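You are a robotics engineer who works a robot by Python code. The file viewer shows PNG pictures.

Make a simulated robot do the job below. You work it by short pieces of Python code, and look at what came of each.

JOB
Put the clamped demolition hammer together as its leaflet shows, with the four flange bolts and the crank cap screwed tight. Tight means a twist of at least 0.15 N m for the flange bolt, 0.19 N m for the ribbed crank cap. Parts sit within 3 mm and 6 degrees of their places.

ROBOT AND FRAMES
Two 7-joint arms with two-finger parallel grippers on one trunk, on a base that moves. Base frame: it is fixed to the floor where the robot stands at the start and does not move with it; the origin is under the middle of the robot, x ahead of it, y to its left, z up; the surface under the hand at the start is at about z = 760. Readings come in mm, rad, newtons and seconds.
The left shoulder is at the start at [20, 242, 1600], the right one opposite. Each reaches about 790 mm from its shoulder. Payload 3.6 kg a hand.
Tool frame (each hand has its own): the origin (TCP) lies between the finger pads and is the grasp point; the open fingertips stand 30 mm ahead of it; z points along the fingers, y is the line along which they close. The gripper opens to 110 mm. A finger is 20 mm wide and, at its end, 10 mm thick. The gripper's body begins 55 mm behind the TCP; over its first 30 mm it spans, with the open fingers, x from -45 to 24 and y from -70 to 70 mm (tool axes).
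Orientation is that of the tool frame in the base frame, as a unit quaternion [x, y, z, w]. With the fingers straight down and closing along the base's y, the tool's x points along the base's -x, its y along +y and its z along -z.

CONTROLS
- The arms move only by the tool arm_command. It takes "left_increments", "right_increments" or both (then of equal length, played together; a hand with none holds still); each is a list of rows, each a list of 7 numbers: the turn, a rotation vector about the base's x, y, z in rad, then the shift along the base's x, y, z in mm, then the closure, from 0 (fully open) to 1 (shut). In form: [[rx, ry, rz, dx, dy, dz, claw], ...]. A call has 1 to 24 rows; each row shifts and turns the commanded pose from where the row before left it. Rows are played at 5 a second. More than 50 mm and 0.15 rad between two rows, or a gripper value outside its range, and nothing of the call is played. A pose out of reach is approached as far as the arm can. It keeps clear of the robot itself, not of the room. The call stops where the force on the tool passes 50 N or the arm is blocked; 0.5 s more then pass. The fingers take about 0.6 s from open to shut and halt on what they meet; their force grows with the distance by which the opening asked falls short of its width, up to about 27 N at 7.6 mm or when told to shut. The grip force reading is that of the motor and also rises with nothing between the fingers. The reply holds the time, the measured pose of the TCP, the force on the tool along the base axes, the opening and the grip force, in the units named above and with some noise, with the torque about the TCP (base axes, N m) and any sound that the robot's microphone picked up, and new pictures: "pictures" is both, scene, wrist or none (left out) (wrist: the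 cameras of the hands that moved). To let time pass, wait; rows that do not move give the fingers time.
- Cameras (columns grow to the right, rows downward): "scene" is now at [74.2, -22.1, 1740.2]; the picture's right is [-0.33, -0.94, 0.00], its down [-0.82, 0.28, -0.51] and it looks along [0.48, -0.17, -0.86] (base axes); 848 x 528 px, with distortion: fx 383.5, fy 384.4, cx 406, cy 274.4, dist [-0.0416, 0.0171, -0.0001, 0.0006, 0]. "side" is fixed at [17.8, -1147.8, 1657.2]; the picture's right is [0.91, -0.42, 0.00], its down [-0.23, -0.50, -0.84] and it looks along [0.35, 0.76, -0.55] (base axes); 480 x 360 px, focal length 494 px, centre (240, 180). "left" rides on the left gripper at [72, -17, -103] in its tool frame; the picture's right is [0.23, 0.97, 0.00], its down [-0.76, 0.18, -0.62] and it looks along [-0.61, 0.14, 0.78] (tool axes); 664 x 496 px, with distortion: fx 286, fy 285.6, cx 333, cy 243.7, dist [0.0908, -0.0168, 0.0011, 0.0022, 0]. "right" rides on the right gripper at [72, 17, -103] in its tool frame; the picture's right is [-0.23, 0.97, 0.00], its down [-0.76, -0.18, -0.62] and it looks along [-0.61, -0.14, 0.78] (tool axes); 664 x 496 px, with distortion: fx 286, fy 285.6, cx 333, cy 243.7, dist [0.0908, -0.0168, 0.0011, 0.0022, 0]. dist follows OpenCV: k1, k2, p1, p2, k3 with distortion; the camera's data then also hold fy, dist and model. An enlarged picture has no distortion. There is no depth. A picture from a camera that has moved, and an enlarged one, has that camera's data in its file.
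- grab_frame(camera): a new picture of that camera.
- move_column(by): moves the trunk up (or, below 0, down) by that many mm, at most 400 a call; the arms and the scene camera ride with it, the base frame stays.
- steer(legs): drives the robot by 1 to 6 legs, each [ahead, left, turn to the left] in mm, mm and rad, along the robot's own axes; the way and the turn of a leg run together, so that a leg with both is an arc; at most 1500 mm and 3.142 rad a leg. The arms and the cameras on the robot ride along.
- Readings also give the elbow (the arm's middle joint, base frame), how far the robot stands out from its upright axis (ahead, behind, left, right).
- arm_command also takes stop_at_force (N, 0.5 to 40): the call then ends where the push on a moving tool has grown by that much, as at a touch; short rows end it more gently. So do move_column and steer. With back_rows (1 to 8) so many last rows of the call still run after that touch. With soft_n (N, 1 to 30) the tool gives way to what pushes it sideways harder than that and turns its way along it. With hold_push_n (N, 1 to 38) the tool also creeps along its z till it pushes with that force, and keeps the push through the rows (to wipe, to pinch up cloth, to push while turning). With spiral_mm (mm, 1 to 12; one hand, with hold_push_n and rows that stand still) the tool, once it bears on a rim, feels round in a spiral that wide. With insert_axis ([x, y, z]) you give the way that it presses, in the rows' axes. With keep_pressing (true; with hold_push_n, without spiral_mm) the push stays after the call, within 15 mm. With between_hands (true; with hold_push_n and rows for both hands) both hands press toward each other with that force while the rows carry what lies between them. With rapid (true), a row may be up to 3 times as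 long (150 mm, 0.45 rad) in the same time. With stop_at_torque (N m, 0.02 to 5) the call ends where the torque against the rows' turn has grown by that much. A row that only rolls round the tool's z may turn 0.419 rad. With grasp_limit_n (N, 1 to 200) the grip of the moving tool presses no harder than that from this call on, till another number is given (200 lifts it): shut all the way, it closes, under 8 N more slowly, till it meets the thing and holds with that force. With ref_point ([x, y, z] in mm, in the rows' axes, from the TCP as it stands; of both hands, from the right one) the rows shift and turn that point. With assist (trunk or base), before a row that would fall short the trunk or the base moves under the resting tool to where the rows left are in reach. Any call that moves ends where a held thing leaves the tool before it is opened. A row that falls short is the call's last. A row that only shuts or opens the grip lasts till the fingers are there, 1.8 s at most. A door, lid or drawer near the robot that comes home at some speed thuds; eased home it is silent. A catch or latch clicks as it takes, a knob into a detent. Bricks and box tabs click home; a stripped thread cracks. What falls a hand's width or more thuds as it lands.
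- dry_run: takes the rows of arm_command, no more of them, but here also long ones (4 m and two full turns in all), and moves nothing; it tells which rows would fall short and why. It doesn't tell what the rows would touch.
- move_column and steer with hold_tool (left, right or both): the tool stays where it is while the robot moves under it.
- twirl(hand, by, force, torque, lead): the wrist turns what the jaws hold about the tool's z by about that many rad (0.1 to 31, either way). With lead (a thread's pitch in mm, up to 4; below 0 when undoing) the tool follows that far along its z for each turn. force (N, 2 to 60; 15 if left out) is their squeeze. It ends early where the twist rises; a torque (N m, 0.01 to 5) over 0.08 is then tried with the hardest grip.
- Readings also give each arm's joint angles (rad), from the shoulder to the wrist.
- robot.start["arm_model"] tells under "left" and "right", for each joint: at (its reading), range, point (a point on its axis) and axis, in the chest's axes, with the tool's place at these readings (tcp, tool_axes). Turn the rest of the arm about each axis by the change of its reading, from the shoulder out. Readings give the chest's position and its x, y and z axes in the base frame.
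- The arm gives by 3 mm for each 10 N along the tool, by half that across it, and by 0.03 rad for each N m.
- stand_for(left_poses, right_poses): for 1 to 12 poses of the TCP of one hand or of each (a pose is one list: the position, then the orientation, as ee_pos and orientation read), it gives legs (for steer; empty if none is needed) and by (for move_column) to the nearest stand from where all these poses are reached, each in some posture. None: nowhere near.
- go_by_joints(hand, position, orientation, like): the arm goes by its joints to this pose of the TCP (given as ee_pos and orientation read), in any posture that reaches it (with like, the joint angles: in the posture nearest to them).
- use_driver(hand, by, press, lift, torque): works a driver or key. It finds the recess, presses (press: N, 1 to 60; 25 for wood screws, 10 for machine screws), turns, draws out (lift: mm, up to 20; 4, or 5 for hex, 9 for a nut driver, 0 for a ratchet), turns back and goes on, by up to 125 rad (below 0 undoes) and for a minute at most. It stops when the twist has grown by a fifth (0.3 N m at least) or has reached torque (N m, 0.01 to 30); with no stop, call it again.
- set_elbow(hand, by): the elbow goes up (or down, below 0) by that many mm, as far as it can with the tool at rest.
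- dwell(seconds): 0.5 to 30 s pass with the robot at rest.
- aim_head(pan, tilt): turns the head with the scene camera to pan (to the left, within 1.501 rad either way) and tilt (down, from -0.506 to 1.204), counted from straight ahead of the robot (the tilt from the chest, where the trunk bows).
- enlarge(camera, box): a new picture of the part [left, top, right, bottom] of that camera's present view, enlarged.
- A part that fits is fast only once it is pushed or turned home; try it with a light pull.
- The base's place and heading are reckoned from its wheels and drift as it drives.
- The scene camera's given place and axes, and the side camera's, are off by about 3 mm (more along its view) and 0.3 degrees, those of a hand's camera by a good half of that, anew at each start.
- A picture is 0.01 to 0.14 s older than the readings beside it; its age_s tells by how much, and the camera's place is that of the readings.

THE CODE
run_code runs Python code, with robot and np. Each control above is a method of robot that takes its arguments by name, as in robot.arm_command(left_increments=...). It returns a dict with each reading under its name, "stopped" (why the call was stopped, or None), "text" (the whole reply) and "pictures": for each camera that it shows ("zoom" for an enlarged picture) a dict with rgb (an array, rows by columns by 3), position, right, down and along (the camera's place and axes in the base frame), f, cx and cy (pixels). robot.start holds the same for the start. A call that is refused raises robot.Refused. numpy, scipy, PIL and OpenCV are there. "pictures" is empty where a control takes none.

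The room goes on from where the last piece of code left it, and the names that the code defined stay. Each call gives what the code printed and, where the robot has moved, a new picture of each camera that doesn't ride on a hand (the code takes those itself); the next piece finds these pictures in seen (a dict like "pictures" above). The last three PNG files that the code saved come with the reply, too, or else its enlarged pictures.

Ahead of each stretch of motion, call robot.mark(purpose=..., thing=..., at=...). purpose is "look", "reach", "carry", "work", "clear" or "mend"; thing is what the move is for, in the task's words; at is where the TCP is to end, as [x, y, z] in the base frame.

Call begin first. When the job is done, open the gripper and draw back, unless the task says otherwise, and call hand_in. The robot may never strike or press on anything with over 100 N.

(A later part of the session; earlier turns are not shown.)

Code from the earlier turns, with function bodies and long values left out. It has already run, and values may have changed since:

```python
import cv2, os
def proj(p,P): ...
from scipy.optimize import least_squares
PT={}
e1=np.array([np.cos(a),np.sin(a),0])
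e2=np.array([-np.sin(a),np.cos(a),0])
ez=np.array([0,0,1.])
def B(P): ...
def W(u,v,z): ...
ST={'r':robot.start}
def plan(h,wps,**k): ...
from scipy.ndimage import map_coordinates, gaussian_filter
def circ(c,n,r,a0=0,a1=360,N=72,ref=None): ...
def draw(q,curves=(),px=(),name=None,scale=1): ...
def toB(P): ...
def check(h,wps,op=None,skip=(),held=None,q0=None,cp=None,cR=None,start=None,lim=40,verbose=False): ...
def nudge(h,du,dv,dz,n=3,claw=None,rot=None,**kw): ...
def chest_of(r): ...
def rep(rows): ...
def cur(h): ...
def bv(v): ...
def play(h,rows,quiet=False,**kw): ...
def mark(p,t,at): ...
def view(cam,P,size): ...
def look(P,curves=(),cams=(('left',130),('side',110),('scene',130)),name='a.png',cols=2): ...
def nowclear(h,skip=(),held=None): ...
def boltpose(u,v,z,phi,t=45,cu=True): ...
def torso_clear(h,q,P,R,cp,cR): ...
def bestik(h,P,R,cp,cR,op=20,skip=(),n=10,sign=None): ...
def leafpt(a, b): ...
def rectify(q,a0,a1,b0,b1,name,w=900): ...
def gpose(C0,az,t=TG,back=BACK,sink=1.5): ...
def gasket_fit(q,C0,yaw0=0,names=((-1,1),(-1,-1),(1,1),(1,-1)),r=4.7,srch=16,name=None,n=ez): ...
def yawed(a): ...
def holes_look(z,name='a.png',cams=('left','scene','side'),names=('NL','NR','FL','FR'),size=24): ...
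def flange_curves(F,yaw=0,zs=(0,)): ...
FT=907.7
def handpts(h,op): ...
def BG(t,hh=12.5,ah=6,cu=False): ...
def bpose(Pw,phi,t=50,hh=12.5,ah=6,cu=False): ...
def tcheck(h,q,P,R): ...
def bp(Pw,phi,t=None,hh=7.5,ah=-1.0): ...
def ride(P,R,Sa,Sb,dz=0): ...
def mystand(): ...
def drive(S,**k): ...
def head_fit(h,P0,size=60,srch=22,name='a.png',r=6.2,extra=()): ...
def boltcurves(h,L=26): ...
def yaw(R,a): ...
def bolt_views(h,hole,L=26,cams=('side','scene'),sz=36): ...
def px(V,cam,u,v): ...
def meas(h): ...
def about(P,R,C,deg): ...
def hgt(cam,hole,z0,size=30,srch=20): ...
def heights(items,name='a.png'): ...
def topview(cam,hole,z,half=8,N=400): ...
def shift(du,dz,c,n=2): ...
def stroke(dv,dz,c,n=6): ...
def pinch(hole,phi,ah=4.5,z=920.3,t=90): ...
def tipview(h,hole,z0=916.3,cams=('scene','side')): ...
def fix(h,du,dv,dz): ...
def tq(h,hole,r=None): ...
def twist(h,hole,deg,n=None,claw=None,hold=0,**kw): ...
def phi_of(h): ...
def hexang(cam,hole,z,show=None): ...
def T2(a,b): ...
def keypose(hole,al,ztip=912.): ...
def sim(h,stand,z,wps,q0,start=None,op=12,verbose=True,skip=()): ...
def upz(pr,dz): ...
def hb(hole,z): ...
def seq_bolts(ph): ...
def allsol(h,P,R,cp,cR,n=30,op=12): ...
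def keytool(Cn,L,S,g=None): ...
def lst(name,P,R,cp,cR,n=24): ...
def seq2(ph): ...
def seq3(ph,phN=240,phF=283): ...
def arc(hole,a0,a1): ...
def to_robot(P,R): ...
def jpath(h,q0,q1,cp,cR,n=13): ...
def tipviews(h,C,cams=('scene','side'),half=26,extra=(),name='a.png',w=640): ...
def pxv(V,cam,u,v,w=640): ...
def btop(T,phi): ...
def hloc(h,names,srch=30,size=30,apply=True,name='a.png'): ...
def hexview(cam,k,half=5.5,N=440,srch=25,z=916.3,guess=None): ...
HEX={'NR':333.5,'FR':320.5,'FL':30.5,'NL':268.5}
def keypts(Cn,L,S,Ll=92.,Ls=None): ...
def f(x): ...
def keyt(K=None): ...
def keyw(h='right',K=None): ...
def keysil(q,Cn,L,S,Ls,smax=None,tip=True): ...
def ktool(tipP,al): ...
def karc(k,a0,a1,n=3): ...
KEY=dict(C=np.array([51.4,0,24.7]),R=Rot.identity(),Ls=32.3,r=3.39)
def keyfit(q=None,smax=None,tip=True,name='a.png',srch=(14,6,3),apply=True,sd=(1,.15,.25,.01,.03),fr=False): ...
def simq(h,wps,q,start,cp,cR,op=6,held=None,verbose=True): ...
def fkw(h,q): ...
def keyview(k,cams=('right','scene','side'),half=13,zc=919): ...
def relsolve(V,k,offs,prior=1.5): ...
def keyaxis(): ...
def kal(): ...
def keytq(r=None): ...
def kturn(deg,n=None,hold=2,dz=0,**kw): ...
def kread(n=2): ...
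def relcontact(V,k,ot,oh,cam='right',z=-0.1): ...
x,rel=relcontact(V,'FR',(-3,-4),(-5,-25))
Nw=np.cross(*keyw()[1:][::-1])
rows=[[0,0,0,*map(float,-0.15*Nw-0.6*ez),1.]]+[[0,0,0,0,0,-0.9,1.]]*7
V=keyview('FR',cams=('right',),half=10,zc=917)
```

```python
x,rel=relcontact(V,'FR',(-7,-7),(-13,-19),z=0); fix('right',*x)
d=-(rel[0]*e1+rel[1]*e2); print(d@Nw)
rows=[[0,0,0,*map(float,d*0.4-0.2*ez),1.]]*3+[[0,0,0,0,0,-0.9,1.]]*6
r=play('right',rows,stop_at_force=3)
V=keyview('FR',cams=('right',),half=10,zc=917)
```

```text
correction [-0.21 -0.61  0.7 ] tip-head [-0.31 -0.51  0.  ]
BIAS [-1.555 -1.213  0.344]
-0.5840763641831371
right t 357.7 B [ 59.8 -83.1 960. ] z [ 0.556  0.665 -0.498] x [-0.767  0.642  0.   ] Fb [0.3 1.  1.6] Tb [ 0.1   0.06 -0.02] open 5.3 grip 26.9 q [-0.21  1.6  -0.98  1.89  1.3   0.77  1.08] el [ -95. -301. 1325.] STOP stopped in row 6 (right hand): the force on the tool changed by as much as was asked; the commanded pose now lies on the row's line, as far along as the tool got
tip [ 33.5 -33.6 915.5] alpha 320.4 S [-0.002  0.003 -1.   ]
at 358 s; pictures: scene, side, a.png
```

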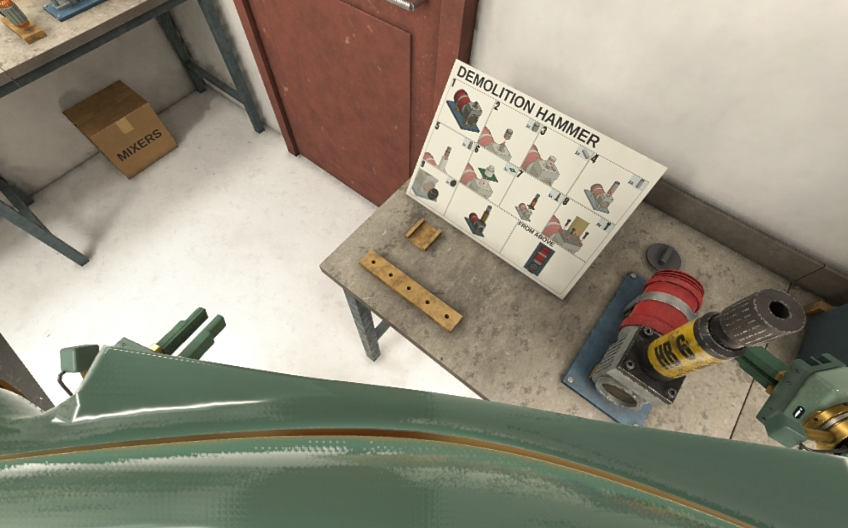

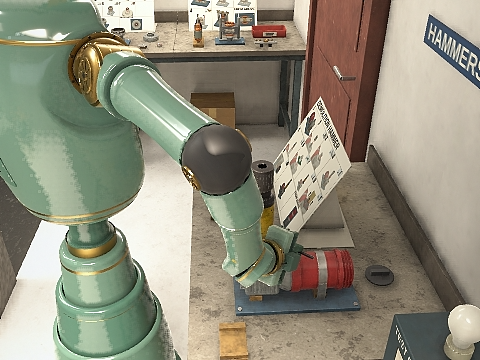

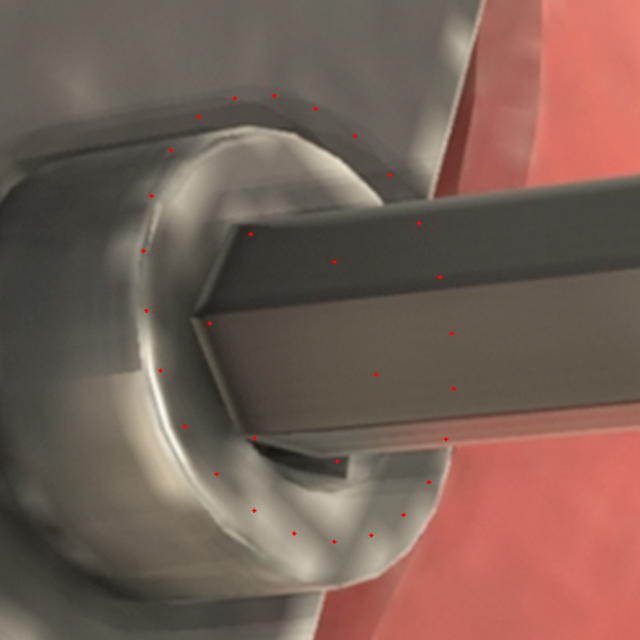

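```python
keyfit(name='c.png',apply=True,sd=(1,.15,.3,.03,.03))
def gray(q,s=1.2): return gaussian_filter(np.asarray(q['rgb'],float).mean(2),s)
def mkref(k):
    H=PT['t'+k]; q=view('right',H,70); Hh,Ww=q['rgb'].shape[:2]
    g=np.arange(-24,24,.25); X=(H*[1,1,0]+g[:,None,None]*e1+g[None,:,None]*e2+FT*ez).reshape(-1,3); b=toB(X)
    X=X[(np.abs(b[:,0])<43.6)&(np.abs(b[:,1])<43.6)&(np.hypot(b[:,0],b[:,1])>31)]
    g=np.arange(-7,7,.2); Y=(H+g[:,None,None]*e1+g[None,:,None]*e2).reshape(-1,3); rr=np.linalg.norm(Y-H,axis=1); Y=Y[(rr>4.8)&(rr<6.7)]
    def mask(cs):
        m=np.zeros((Hh,Ww),np.uint8)
        for c_ in cs: cv2.fillConvexPoly(m,cv2.convexHull(proj(q,c_).astype(np.int32)),1)
        return m
    Cw,Lw,Sw=keyw(); kk=[np.vstack([circ(Cw,Sw,5.5,N=12),circ(Cw+(KEY['Ls']+1.5)*Sw,Sw,5.,N=12)]),np.vstack([circ(Cw,Lw,7,N=12),circ(Cw+60*Lw,Lw,7,N=12)])]
    hd=[np.vstack([circ(H+ez,ez,8,N=16),circ(H-9*ez,ez,8,N=16)])]; br=[np.vstack([circ(W(0,0,FT),ez,30,N=24),circ(W(0,0,960),ez,30,N=24)])] if k=='xx' else []
    out=[]
    for Z,m in((X,mask(kk+hd+br)),(Y,mask(kk))):
        uv=proj(q,Z); ok=(uv[:,0]>25)&(uv[:,0]<Ww-25)&(uv[:,1]>25)&(uv[:,1]<Hh-25); Z,uv=Z[ok],uv[ok]; out.append(Z[m[uv[:,1].astype(int),uv[:,0].astype(int)]==0])
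    return dict(q=q,X=np.vstack(out),k=k)
def track(ref,apply=True):
    """offset of the true hand from its estimate, by aligning the flange and head with the reference picture"""
    q=view('right',PT['t'+ref['k']],70); x=np.zeros(3); X=ref['X']
    for s in(8,4,2,1.2):
        hpf=lambda p:gray(p,s)-gray(p,s*4); a=hpf(ref['q']); b=hpf(q); sm=lambda im,uv: map_coordinates(im,[uv[:,1],uv[:,0]],order=1,mode='nearest'); v0=sm(a,proj(ref['q'],X))
        def f(y): v=sm(b,proj(q,X-y)); return np.r_[(v*(v0.std()/v.std())-v0)/v0.std(),y*(1. if s>3 else .1)]
        so=least_squares(f,x,loss='soft_l1',f_scale=.5,diff_step=None,x_scale=.3); x=so.x
    print('track',bv(x).round(2),'rms',np.sqrt(np.mean(so.fun[:-3]**2)).round(2))
    if apply: fix('right',*bv(x))
    return x
def krel(k): Cw,Lw,Sw=keyw(); d=Cw+KEY['Ls']*Sw-PT['t'+k]; N=np.cross(Sw,Lw); print('tip-head L %.2f N %.2f z %.2f'%(d@Lw,d@N,d[2]),'S',bv(Sw).round(3),'al %.1f'%kal()); return bv(d)
V=keyview('FR',cams=('right',),half=10,zc=917)
x=hloc('right',['tFR'],apply=False,name='b.png') if False else None
```

```text
key d [0.13 0.17 0.07] [1.28 0.32] edge -0.68 rms 0.85 tip [ 52.12 -28.29  39.64] L [-1.    -0.     0.011] S [ 0.006 -0.877  0.48 ]
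tip [ 32.8 -34.1 915.8] alpha 320.6 S [-0.018 -0.013 -1.   ]
at 358 s; pictures: c.png, a.png
```

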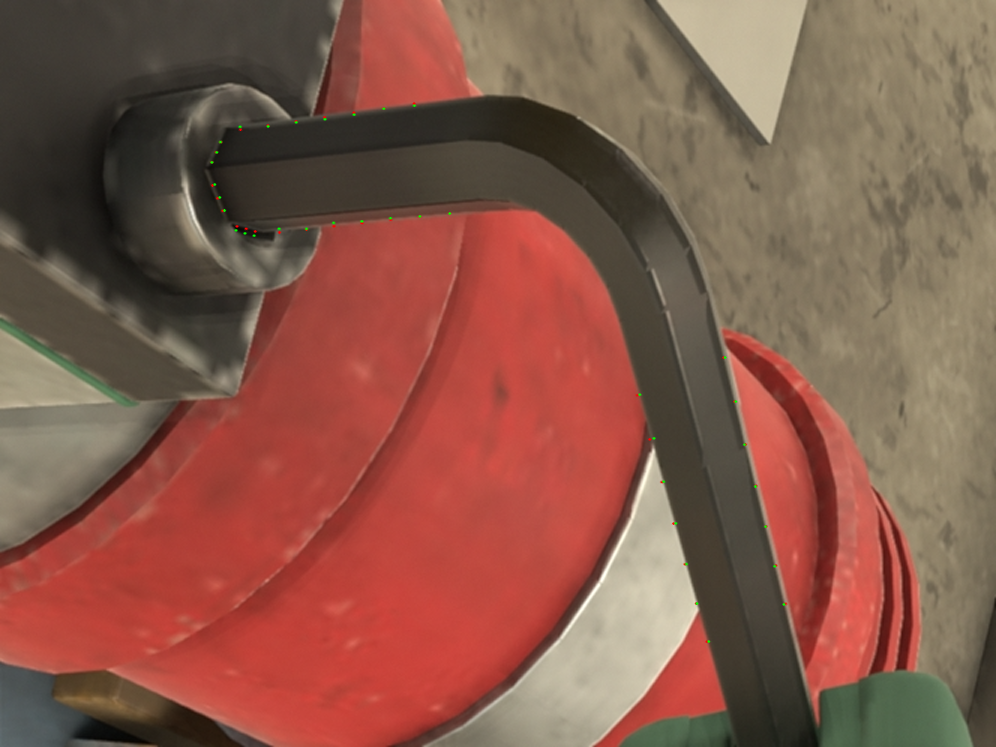

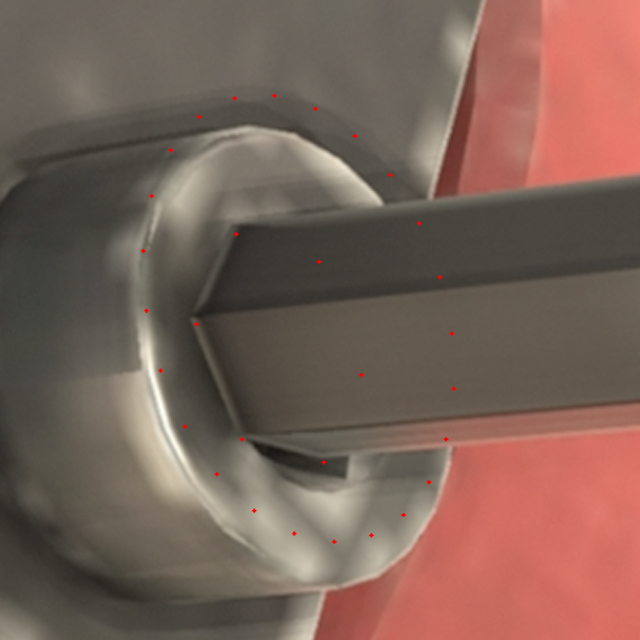

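```python
KEY['C']=KEY['C']+[0.2,0,0]
V=keyview('FR',cams=('right',),half=10,zc=917)
x,rel=relcontact(V,'FR',(-2,0),(-4,40),z=0); fix('right',*x); krel('FR')
REF=mkref('FR'); print(len(REF['X'])); draw(REF['q'],[REF['X'][::7]],name='b.png')
track(REF,apply=False)
r=nudge('right',-rel[0]*.7,-rel[1]*.7,1.6,1)
track(REF); keyfit(name=None,apply=True,sd=(.5,.1,.1,.03,.03),srch=(8,4,2)); rel=krel('FR')
V=keyview('FR',cams=('right',),half=10,zc=917)
```

```text
tip [ 32.7 -34.  915.8] alpha 320.6 S [-0.018 -0.013 -1.   ]
correction [-0.68  0.86  0.5 ] tip-head [-0.98 -0.04  0.  ]
BIAS [-2.239 -0.356  0.844]
tip-head L -0.79 N 0.65 z -0.04 S [-0.018 -0.013 -1.   ] al 320.6
9978
track [-0. -0.  0.] rms 0.04
right t 358.1 B [ 59.6 -82.1 962. ] z [ 0.556  0.665 -0.499] x [-0.767  0.642  0.   ] Fb [ 0.2  0.4 -0.5] Tb [ 0.03 -0.02 -0.02] open 5.3 grip 27.0 q [-0.21  1.61 -0.98  1.9   1.3   0.77  1.08] el [ -94. -303. 1325.] 
track [-0.61 -0.49 -1.23] rms 0.15
BIAS [-2.122 -1.397 -0.008]
key d [-0.28 -0.03 -0.01] [0.2  0.45] edge -0.83 rms 0.53 tip [ 52.15 -28.37  39.12] L [-1.    -0.     0.019] S [ 0.009 -0.879  0.477]
tip-head L -0.50 N 1.49 z 0.43 S [-0.024 -0.013 -1.   ] al 321.0
tip [ 31.7 -33.9 916.7] alpha 321.0 S [-0.024 -0.013 -1.   ]
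at 358 s; pictures: scene, side, b.png, a.png
```

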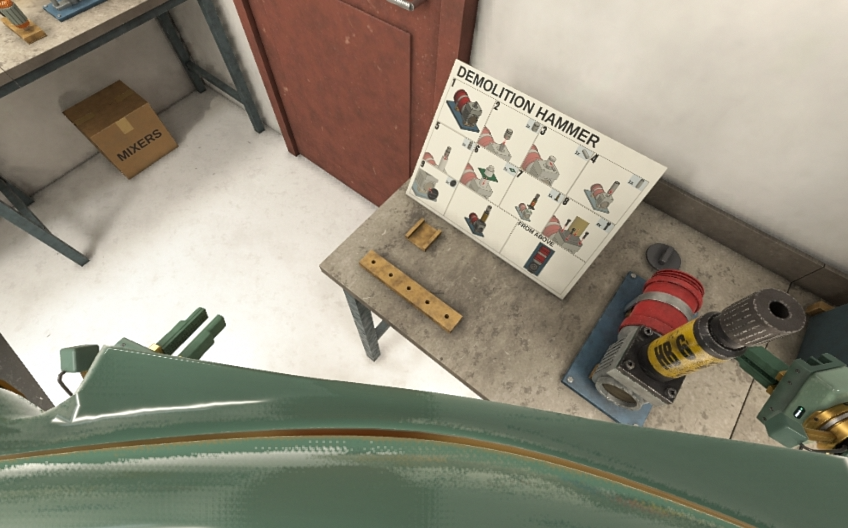

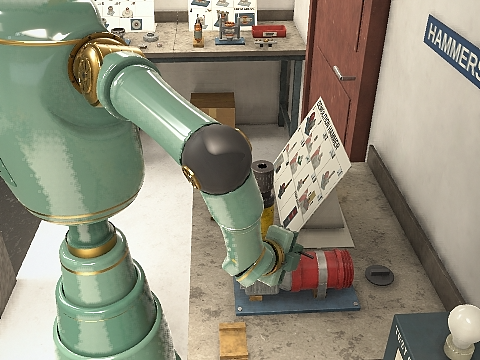

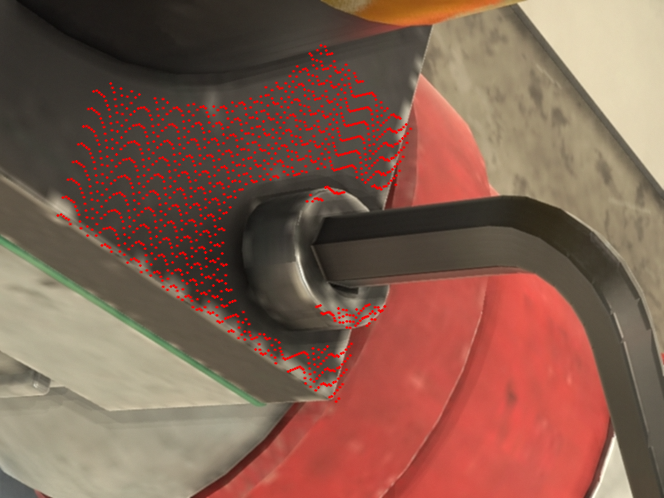

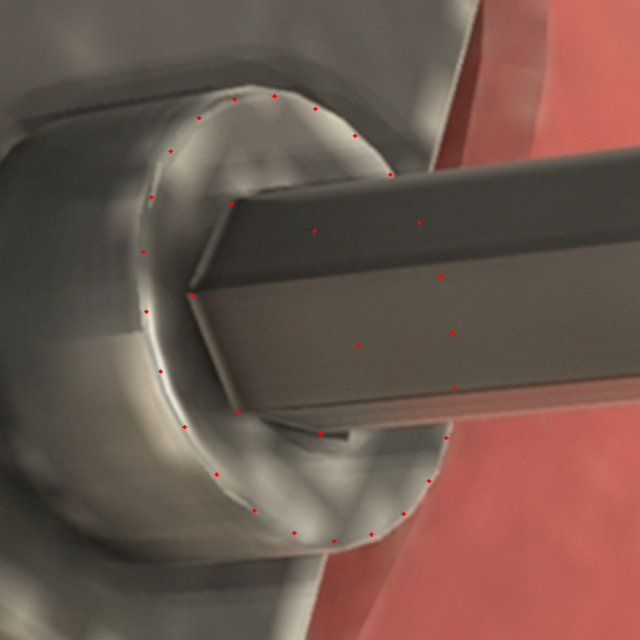

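```python
r=nudge('right',-rel[0],-rel[1],0,2)
track(REF); rel=krel('FR')
V=keyview('FR',cams=('right',),half=10,zc=917)
```

```text
right t 358.8 B [ 60.4 -81.8 961. ] z [ 0.556  0.664 -0.499] x [-0.767  0.642 -0.   ] Fb [ 0.2 -0.1  0. ] Tb [-0.01 -0.   -0.03] open 5.3 grip 27.1 q [-0.21  1.61 -0.98  1.9   1.31  0.77  1.08] el [ -94. -301. 1327.] 
track [0.22 0.31 1.07] rms 0.27
BIAS [-2.041 -0.732  0.473]
tip-head L 0.06 N -0.28 z 1.59 S [-0.024 -0.014 -1.   ] al 321.0
tip [ 33.3 -32.9 917.9] alpha 321.0 S [-0.024 -0.014 -1.   ]
at 359 s; pictures: scene, side, a.png
```

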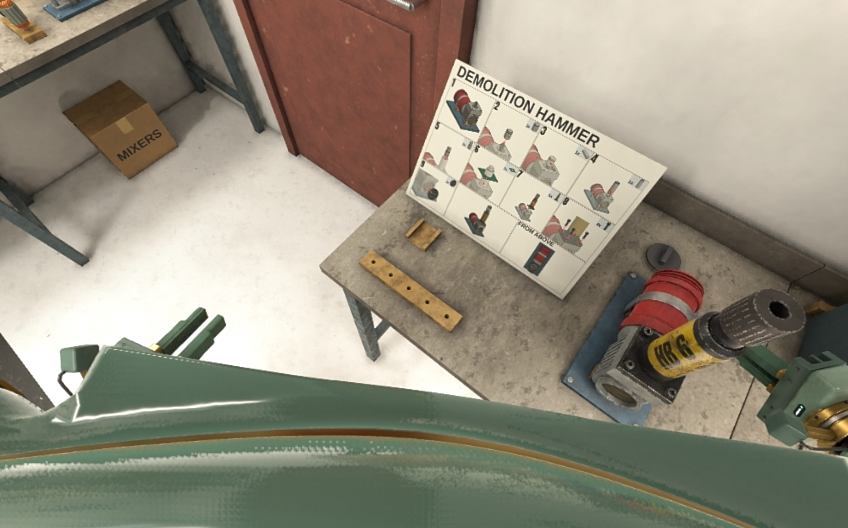

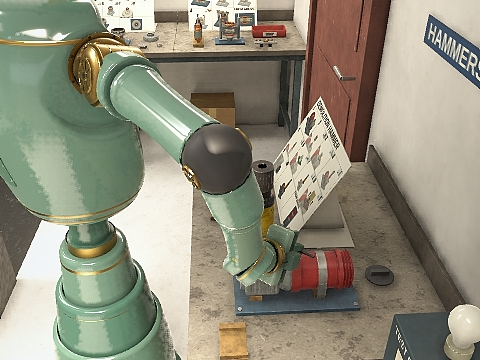

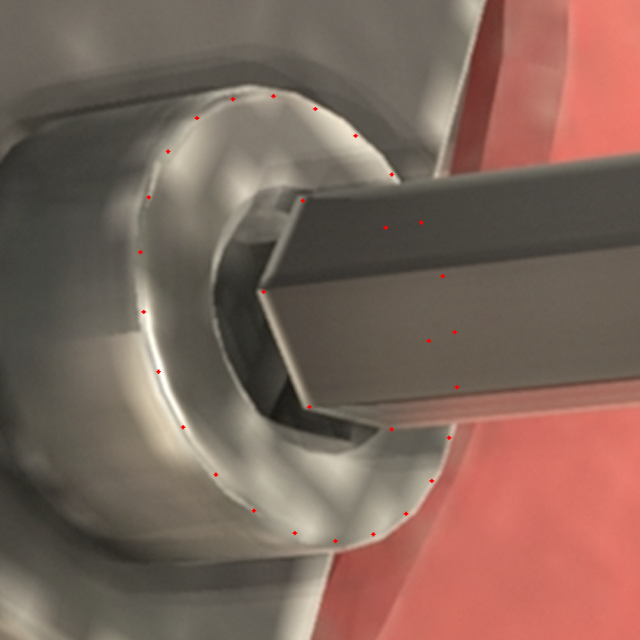

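```python
def knudge(d,hold=2,n=1,**kw): return play('right',[[0,0,0,*map(float,(d[0]*e1+d[1]*e2+d[2]*ez)/n),1.]]*n+[[0,0,0,0,0,0,1.]]*hold,quiet=True,**kw)
r=knudge([-rel[0],-rel[1],0.4-rel[2]])
track(REF); rel=krel('FR')
V=keyview('FR',cams=('right',),half=10,zc=917)
```

```text
track [0.52 0.23 0.01] rms 0.24
BIAS [-2.032 -0.411  0.27 ]
tip-head L 0.34 N -0.49 z 0.45 S [-0.024 -0.015 -1.   ] al 321.1
tip [ 33.6 -32.9 916.7] alpha 321.1 S [-0.024 -0.015 -1.   ]
at 359 s; pictures: scene, side, a.png
```

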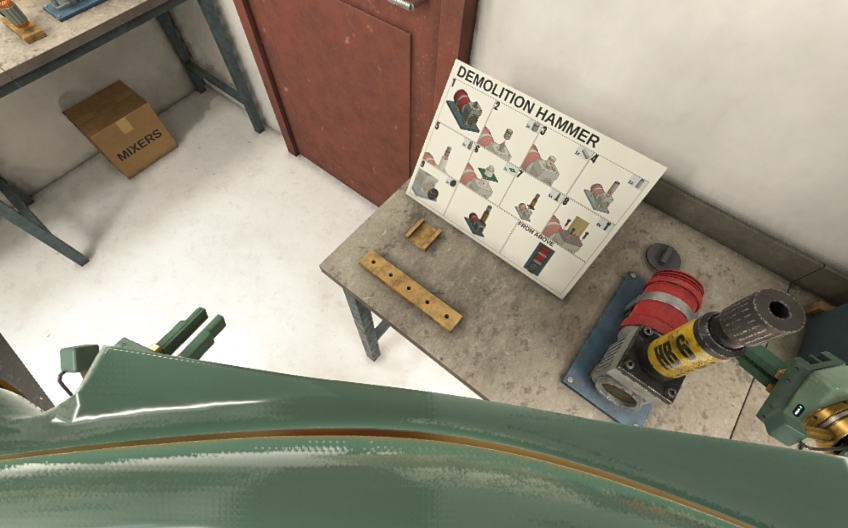

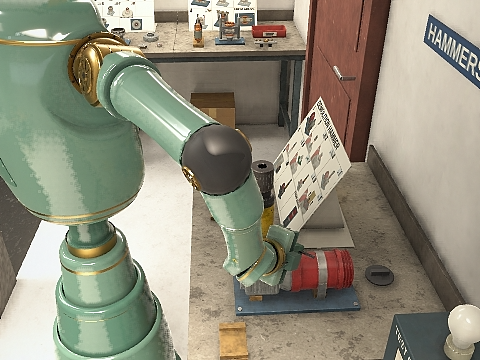

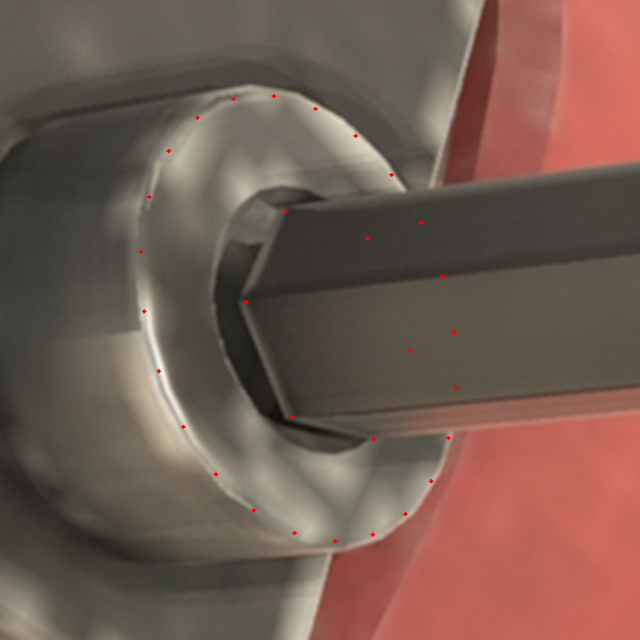

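```python
r=knudge([-.75*rel[0],-.75*rel[1],-0.1],hold=2)
track(REF); rel=krel('FR')
if np.hypot(rel[0],rel[1])<0.3:
    r=play('right',[[0,0,0,0,0,-0.5,1.]]*2+[[0,0,0,0,0,-0.9,1.]]*6,stop_at_force=2.5); track(REF); rel=krel('FR')
V=keyview('FR',cams=('right',),half=10,zc=917)
```

```text
track [-0.19 -0.41  0.41] rms 0.22
BIAS [-2.013 -0.388 -0.195]
tip-head L 0.22 N 0.45 z 0.93 S [-0.024 -0.015 -1.   ] al 321.1
tip [ 32.9 -33.6 917.2] alpha 321.1 S [-0.024 -0.015 -1.   ]
at 360 s; pictures: scene, side, a.png
```

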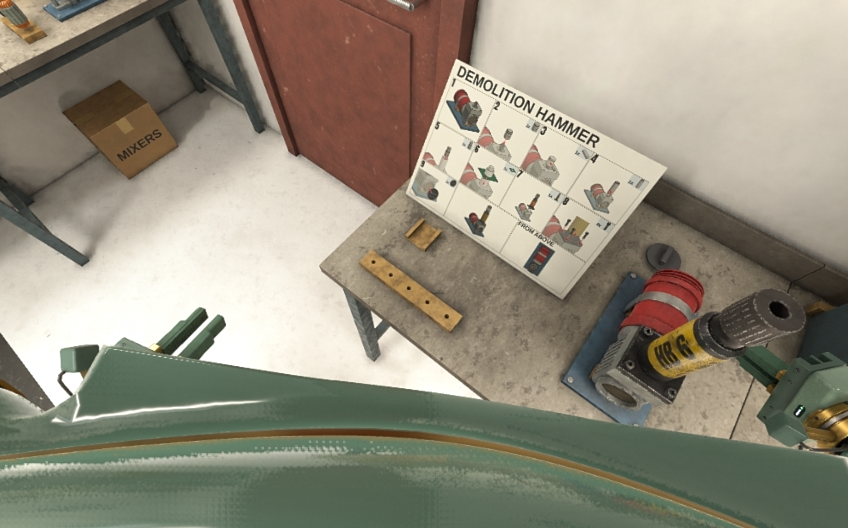

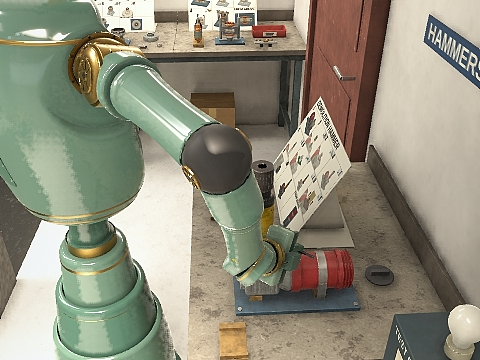

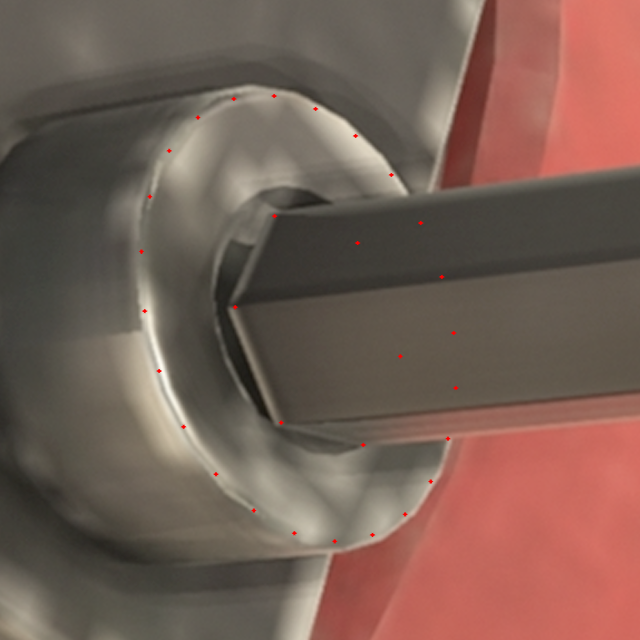

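```python
def krub(rel,pre=1.0,r0=0.35,r1=1.0,turns=2.25,n=18,ph=0.):
    Cw,Lw,Sw=keyw(); N=np.cross(Sw,Lw); p=np.zeros(3); c0=-(rel[0]*e1+rel[1]*e2); rows=[]
    for i in range(n+2):
        f=min(i/(n-1),1); a=ph+2*np.pi*turns*f; rr=(r0+(r1-r0)*f) if i<n else (r1*.4 if i==n else 0)
        pn=c0+rr*(0.8*np.cos(a)*Lw+1.15*np.sin(a)*N)-ez*(min((i+1)/2,1)*(rel[2]+pre*.7)+f*pre*.9); rows.append([0,0,0,*map(float,pn-p),1.]); p=pn
    return rows
r=play('right',krub(np.array([rel[0]*.6,rel[1]*.6,0.7])),stop_at_force=3.5)
track(REF); keyfit(name=None,apply=False,smax=26,tip=False); rel=krel('FR')
V=keyview('FR',cams=('right',),half=10,zc=917)
```

```text
right t 364.3 B [ 60.5 -81.7 958.8] z [ 0.555  0.665 -0.5  ] x [-0.768  0.641 -0.001] Fb [-0.5  0.1  0.8] Tb [0.   0.05 0.05] open 5.3 grip 27.0 q [-0.21  1.6  -0.98  1.89  1.3   0.76  1.09] el [ -94. -302. 1324.] 
track [ 0.09  0.27 -0.21] rms 0.12
BIAS [-2.64  -0.891  0.874]
key d [-0.13 -0.08 -0.03] [-0.02  0.56] edge -0.86 rms 0.45 tip [ 52.16 -28.44  38.59] L [-1.    -0.     0.029] S [ 0.014 -0.879  0.477]
tip-head L 0.01 N -0.34 z -1.88 S [-0.024 -0.015 -1.   ] al 321.1
tip [ 33.2 -32.9 914.4] alpha 321.1 S [-0.024 -0.015 -1.   ]
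at 364 s; pictures: scene, side, a.png
```

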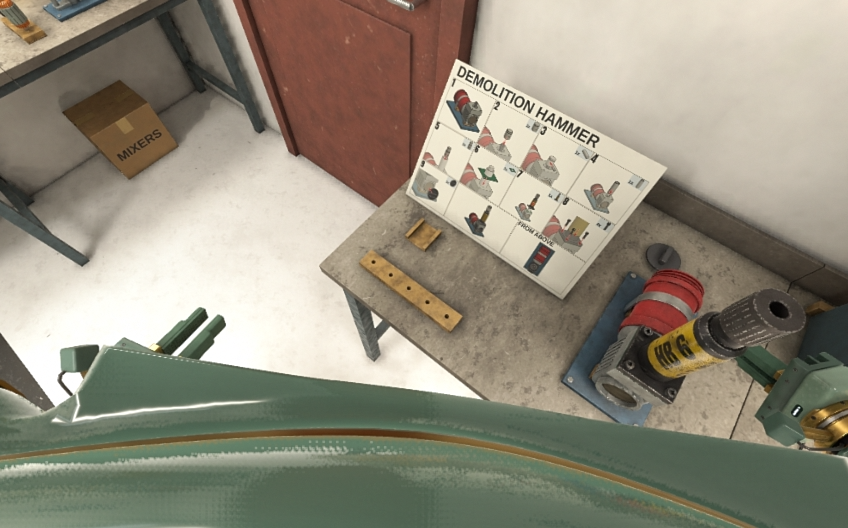

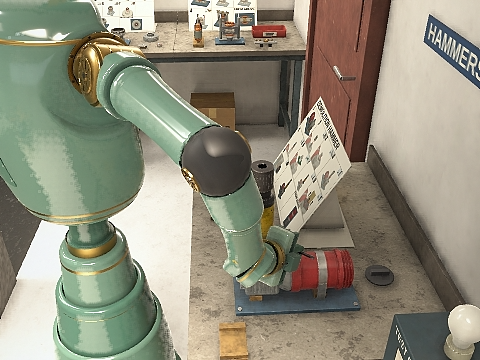

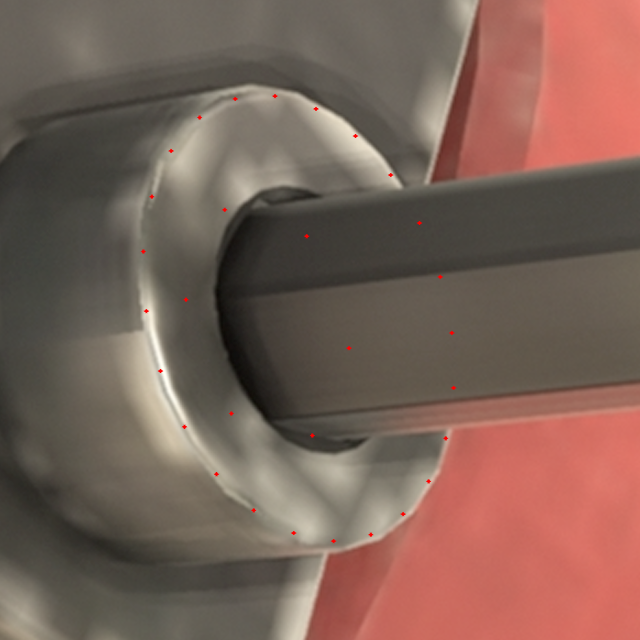

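```python
r=play('right',[[0,0,0,0,0,-0.9,1.]]*3,stop_at_force=2.5); track(REF); krel('FR')
mark('work','flange bolt',ktool(hb('hFR',912),303)[0])
r=kturn(-14); kread(1)
```

```text
right t 365.1 B [ 60.4 -81.6 956. ] z [ 0.555  0.665 -0.5  ] x [-0.768  0.641 -0.001] Fb [-0.   0.1 -0.6] Tb [ 0.01  0.02 -0.01] open 5.3 grip 27.2 q [-0.21  1.59 -0.98  1.88  1.3   0.76  1.09] el [ -97. -302. 1321.] 
track [0.03 0.16 0.44] rms 0.22
BIAS [-1.812  0.138  1.006]
tip-head L -0.07 N -0.29 z -4.05 S [-0.024 -0.015 -1.   ] al 321.1
alpha 307.2 twist 0.010 Txy [-0.    0.01] F [-0.3  0.3  0.8] open 5.3 None
twist [-0.01] mean -0.01
at 367 s; pictures: scene, side, 1783_zoom.png
```

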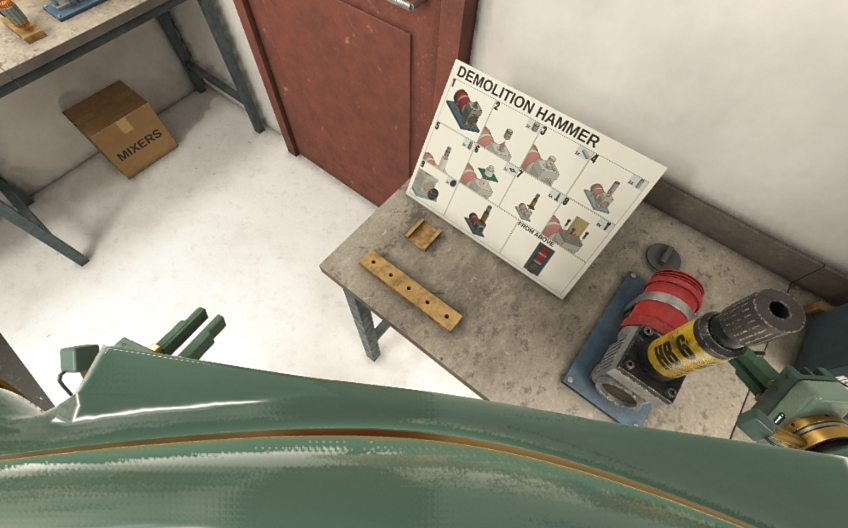

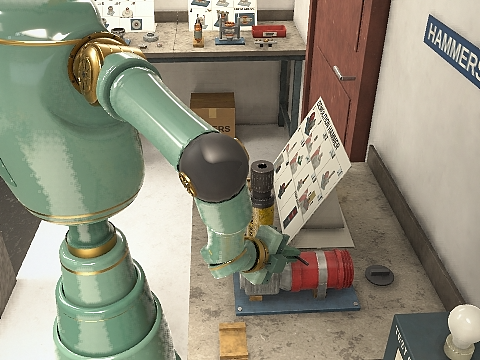

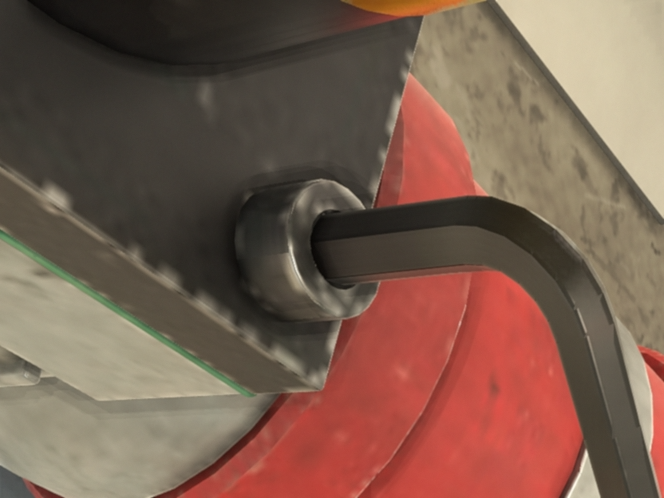

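```python
P,R=cur('right'); Ck=keyaxis(); cp,cR=chest_of(ST['r'])
o,q=simq('right',[('a%d'%(307+d),*about(P,R,Ck,d)) for d in range(-10,-71,-10)],np.array(ST['r']['right_joint angles']),(P,R),cp,cR)
for d in (-40,-50,-60): print(robot.dry_run(right_increments=rep(twist('right',Ck,d,n=int(-d/3))))['text'])
V=keyview('FR',cams=('right',),half=10,zc=917)
```

```text
a297      e 0.000 torso  227 mg 0.41 st 0.11 [-0.25  1.53 -1.02  2.1   1.8   1.14  0.53] (41, 'cam', 'barrel')
a287      e 0.000 torso  198 mg 0.35 st 0.10 [-0.25  1.47 -1.01  2.17  1.9   1.33  0.36] (34, 'cam', 'barrel')
a277      e 0.000 torso  167 mg 0.29 st 0.11 [-0.24  1.39 -0.99  2.22  1.95  1.55  0.2 ] (26, 'cam', 'barrel')
a267      e 0.000 torso  140 mg 0.26 st 0.12 [-0.22  1.28 -0.96  2.25  1.95  1.77  0.05] (20, 'cam', 'barrel')
a257      e 0.000 torso  119 mg 0.25 st 0.12 [-0.2   1.16 -0.93  2.26  1.91  2.01 -0.12] (16, 'cam', 'barrel')
a247      e 0.000 torso  105 mg 0.25 st 0.13 [-0.17  1.04 -0.88  2.25  1.81  2.27 -0.31] (13, 'cam', 'barrel')
a237      e 0.000 torso  101 mg 0.28 st 0.14 [-0.15  0.9  -0.81  2.22  1.62  2.54 -0.55] (7, 'body', 'barrel')
every row is in reach
every row is in reach
every row is in reach
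tip [ 33.1 -32.7 912.3] alpha 307.2 S [-0.026 -0.008 -1.   ]
at 367 s; pictures: scene, side, a.png
```

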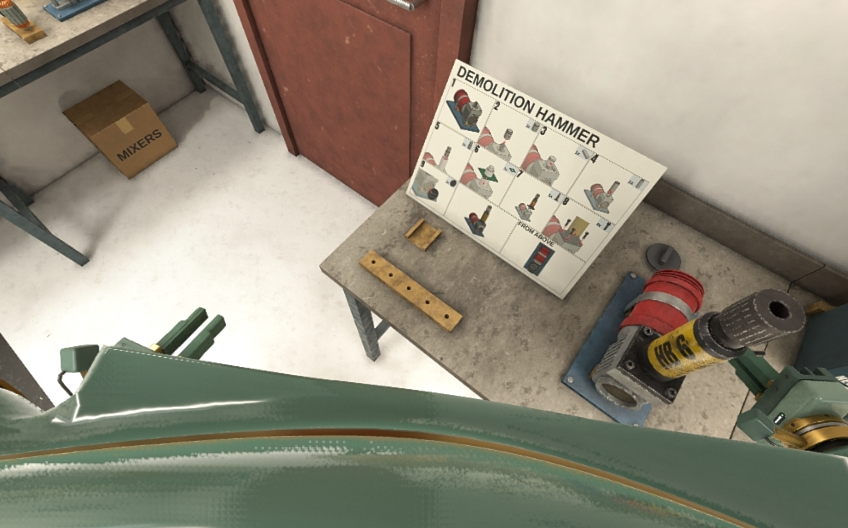

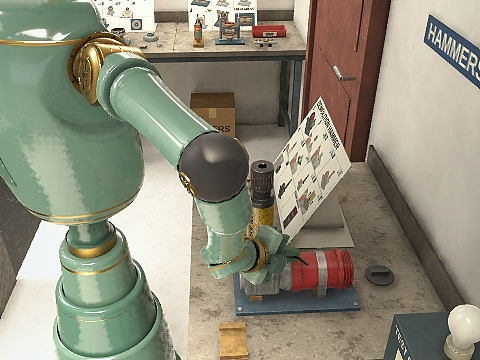

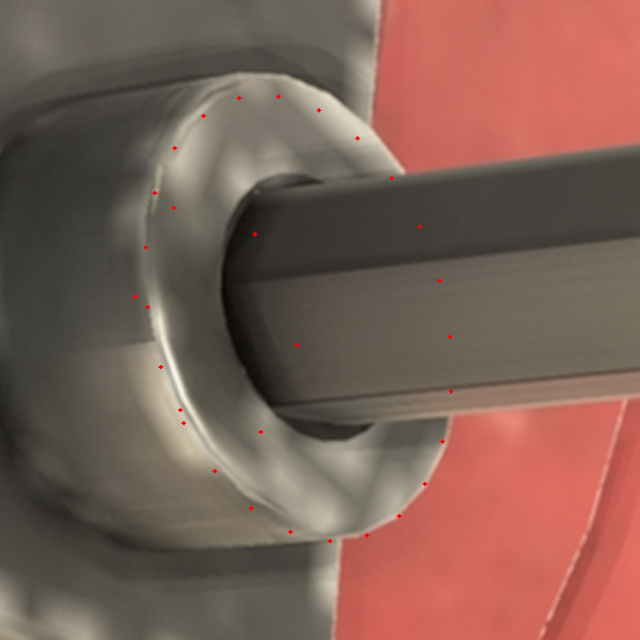

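```python
mark('work','flange bolt',about(P,R,Ck,-48)[0])
r=kturn(-54,n=18,hold=0,stop_at_torque=0.09,stop_at_force=2.5); kread(1)
V=keyview('FR',cams=('right',),half=10,zc=917)
```

```text
right t 369.8 B [ 19.4 -87.  957.1] z [ 0.862  0.097 -0.498] x [-0.115  0.993 -0.006] Fb [0.8 0.9 0.3] Tb [ 0.02 -0.   -0.04] open 5.3 grip 27.3 q [-0.24  1.39 -0.99  2.21  1.95  1.53  0.21] el [-115. -304. 1259.] STOP stopped in row 12 (right hand): the force on the tool changed by as much as was asked; the commanded pose now lies on the row's line, as far along as the tool got
alpha 277.6 twist -0.006 Txy [-0.03  0.04] F [0.8 0.9 0.3] open 5.3 stopped in row 12 (right hand): the force on the tool changed by as much as was asked; the commanded pose now lies on the row's line, as far along as the tool got
twist [0.022] mean 0.022
tip [ 33.1 -33.2 912.7] alpha 277.6 S [-0.024  0.    -1.   ]
at 370 s; pictures: scene, side, a.png
```

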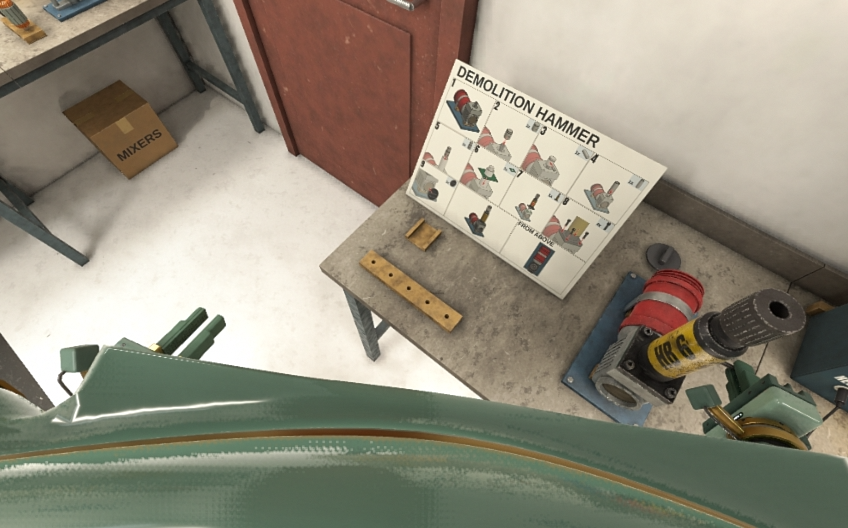

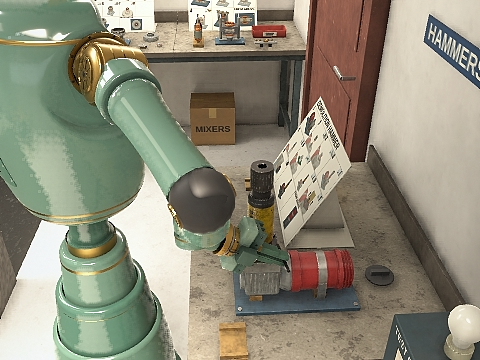

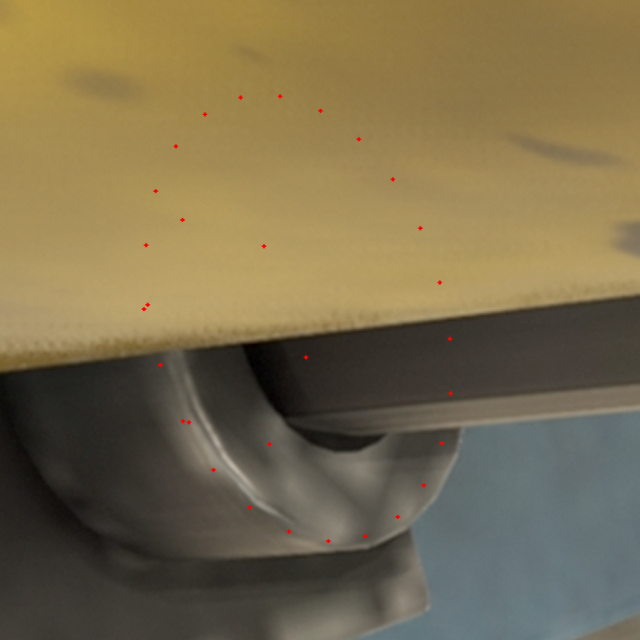

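```python
for i in range(4):
    T0=keytq()[2]
    step=9 if T0<0.07 else float(np.clip((0.26-T0)/0.024,2,8))
    if kal()-step<248: print('end of swing'); break
    r=kturn(-step)
    if keytq()[2]>0.2 or r['stopped']: kread(1); break
```

```text
alpha 268.7 twist 0.182 Txy [-0.15  0.05] F [ 1.3 -0.2  1.8] open 5.3 None
alpha 265.6 twist 0.238 Txy [-0.11  0.05] F [ 1.1 -1.3  1.4] open 5.3 None
twist [0.255] mean 0.255
at 373 s; pictures: scene, side
```

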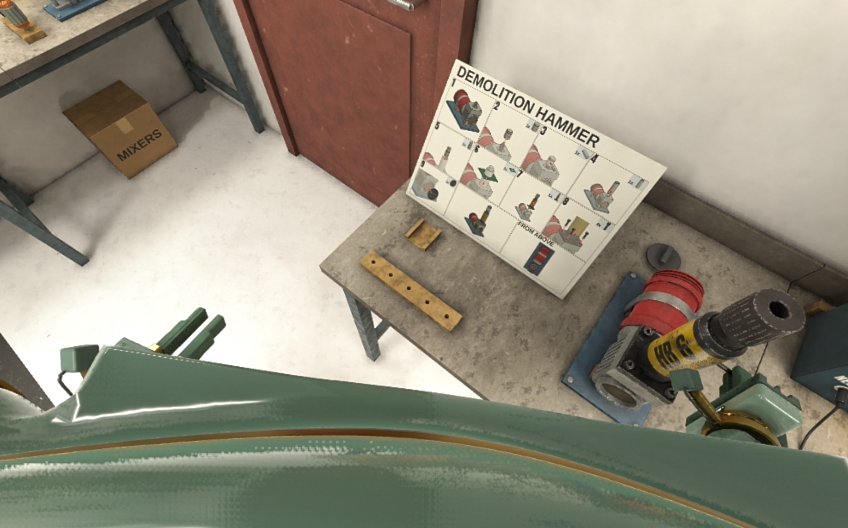

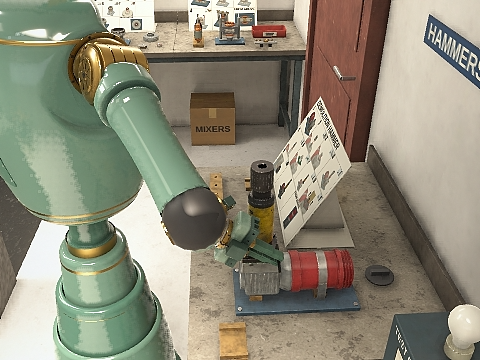

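```python
mark('clear','hex key',cur('right')[0]+11*ez)
r=play('right',twist('right',keyaxis(),4,n=1)+[[0,0,0,0,0,2.5,1.]]*4,stop_at_force=5)
Cw,Lw,Sw=keyw(); print(B(Cw+KEY['Ls']*Sw))
wps=[(*ktool(W(43,-30,926),315),1.),(*ktool(W(50,0,926),355),1.),(*ktool(W(42,28,925),25),1.),(*ktool(hb('hFL',922.5),30.5),1.,2)]
C_,L_,S_=keyt(); heldk=np.array([C_,C_+KEY['Ls']*S_,C_+92*L_])
check('right',wps+[(*ktool(hb('hFL',912),30.5),1.),(*ktool(hb('hFL',912),10),1.)],op=6,held=heldk,verbose=True); rows=plan('right',wps,step=25,rstep=.12); print(len(rows),robot.dry_run(right_increments=rep(rows[:24]))['text'])
```

```text
right t 373.9 B [ 12.6 -84.3 967. ] z [ 0.867 -0.025 -0.498] x [ 0.026  1.    -0.007] Fb [-0.1  0.2 -0.8] Tb [ 0.01 -0.01  0.02] open 5.3 grip 26.5 q [-0.23  1.33 -0.96  2.28  1.97  1.73  0.07] el [-120. -301. 1244.] 
[ 33.7 -32.9 922.6]
0 [ 18.9 -84.  967.4] [-0.24  1.39 -0.97  2.26  1.97  1.61  0.14] el [-117. -305. 1258.] 
4 [ 44.  -82.7 968.9] [-0.25  1.56 -1.    2.13  1.82  1.15  0.51] el [-100. -306. 1308.] 
8 [ 68.  -75.3 970.1] [-0.22  1.61 -0.96  1.92  1.36  0.79  1.03] el [ -94. -304. 1326.] 
12 [ 87.7 -44.3 970.1] [-0.11  1.52 -0.83  1.7   0.42  0.63  1.84] el [ -95. -302. 1301.] 
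16 [ 98.8  -8.9 969.8] [ 0.24  1.34 -0.9   1.46 -0.52  0.96  2.34] el [ -82. -280. 1252.] 
20 [ 96.5  31.4 968.7] [ 0.55  1.14 -1.02  1.25 -1.01  1.41  2.3 ] el [ -51. -232. 1215.] 
24 [ 87.9  31.5 956.1] [ 0.46  1.16 -0.99  1.31 -0.92  1.27  2.34] el [ -61. -242. 1214.] 
ik err 0.001 q [ 0.29  1.25 -0.91  1.44 -0.7   1.01  2.4 ]
   ('held', 'barrel') (4.3, [87.0, 21.0, 956.0])
   ('held', 'house') (19.0, [88.0, 37.0, 956.0])
   ('cam', 'barrel') (23.2, [19.0, -84.0, 967.0])
   ('body', 'barrel') (31.6, [19.0, -84.0, 967.0])
   ('held', 'motor') (35.8, [87.0, 21.0, 956.0])
   ('fing', 'barrel') (36.5, [88.0, 37.0, 956.0])
20 every row is in reach
at 374 s; pictures: scene, side
```

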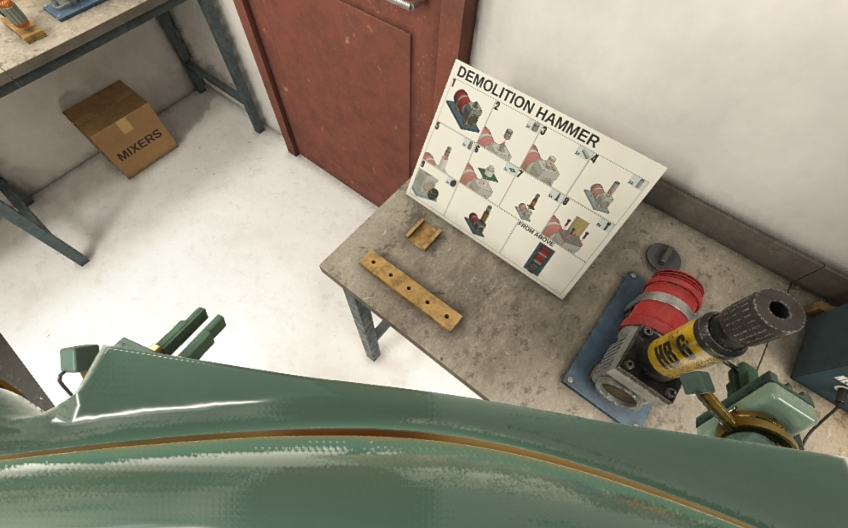

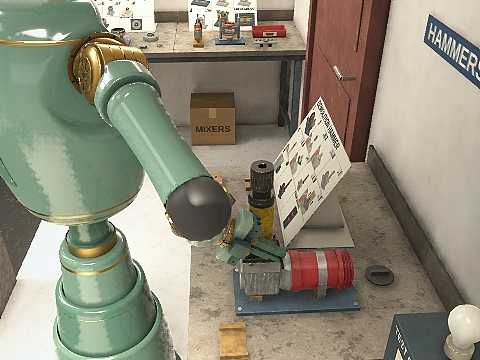

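```python
import inspect
print(len(rows)); print(np.round(np.array(rows),3))
print(KEY, HEX)
```

```text
20
[[-0.    -0.002  0.071  4.374 -1.468  0.275  1.   ]
 [-0.    -0.004  0.119  7.29  -2.447  0.459  1.   ]
 [-0.    -0.004  0.119  7.29  -2.447  0.459  1.   ]
 [-0.    -0.004  0.119  7.29  -2.447  0.459  1.   ]
 [-0.    -0.004  0.119  7.29  -2.447  0.459  1.   ]
 [-0.    -0.004  0.119  7.29  -2.447  0.459  1.   ]
 [-0.    -0.004  0.119  7.29  -2.447  0.459  1.   ]
 [-0.    -0.     0.119  8.885  5.778  0.042  1.   ]
 [ 0.     0.     0.119  9.046  6.608  0.     1.   ]
 [ 0.     0.     0.119  9.046  6.608  0.     1.   ]
 [-0.     0.     0.119  9.046  6.608  0.     1.   ]
 [ 0.     0.     0.119  9.046  6.608  0.     1.   ]
 [ 0.    -0.     0.119  8.905  6.768 -0.007  1.   ]
 [-0.     0.     0.119  4.323 11.984 -0.227  1.   ]
 [ 0.    -0.     0.119  4.323 11.984 -0.227  1.   ]
 [-0.     0.     0.119  4.323 11.984 -0.227  1.   ]
 [ 0.    -0.     0.119  4.323 11.984 -0.227  1.   ]
 [ 0.     0.     0.075  0.112  8.618 -0.854  1.   ]
 [ 0.     0.     0.048 -2.46   6.563 -1.237  1.   ]
 [-0.    -0.     0.019 -0.984  2.625 -0.495  1.   ]]
{'C': array([51.85 ,  0.029, 23.73 ]), 'R': Rotation.from_matrix(array([[ 1.   ,  0.   ,  0.019],
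                            [ 0.   ,  1.   , -0.027],
                            [-0.019,  0.027,  0.999]])), 'Ls': 32.3, 'r': 3.39} {'NR': 333.5, 'FR': 320.5, 'FL': 30.5, 'NL': 268.5}
at 374 s; pictures: none, as the robot has not moved
```

```python
from PIL import Image
for c in ['scene','side','right']:
    q=robot.grab_frame(camera=c)['pictures'][c]
    Image.fromarray(q['rgb']).save(f'now_{c}.png')
```

```text
at 374 s; pictures: now_scene.png, now_side.png, now_right.png
```

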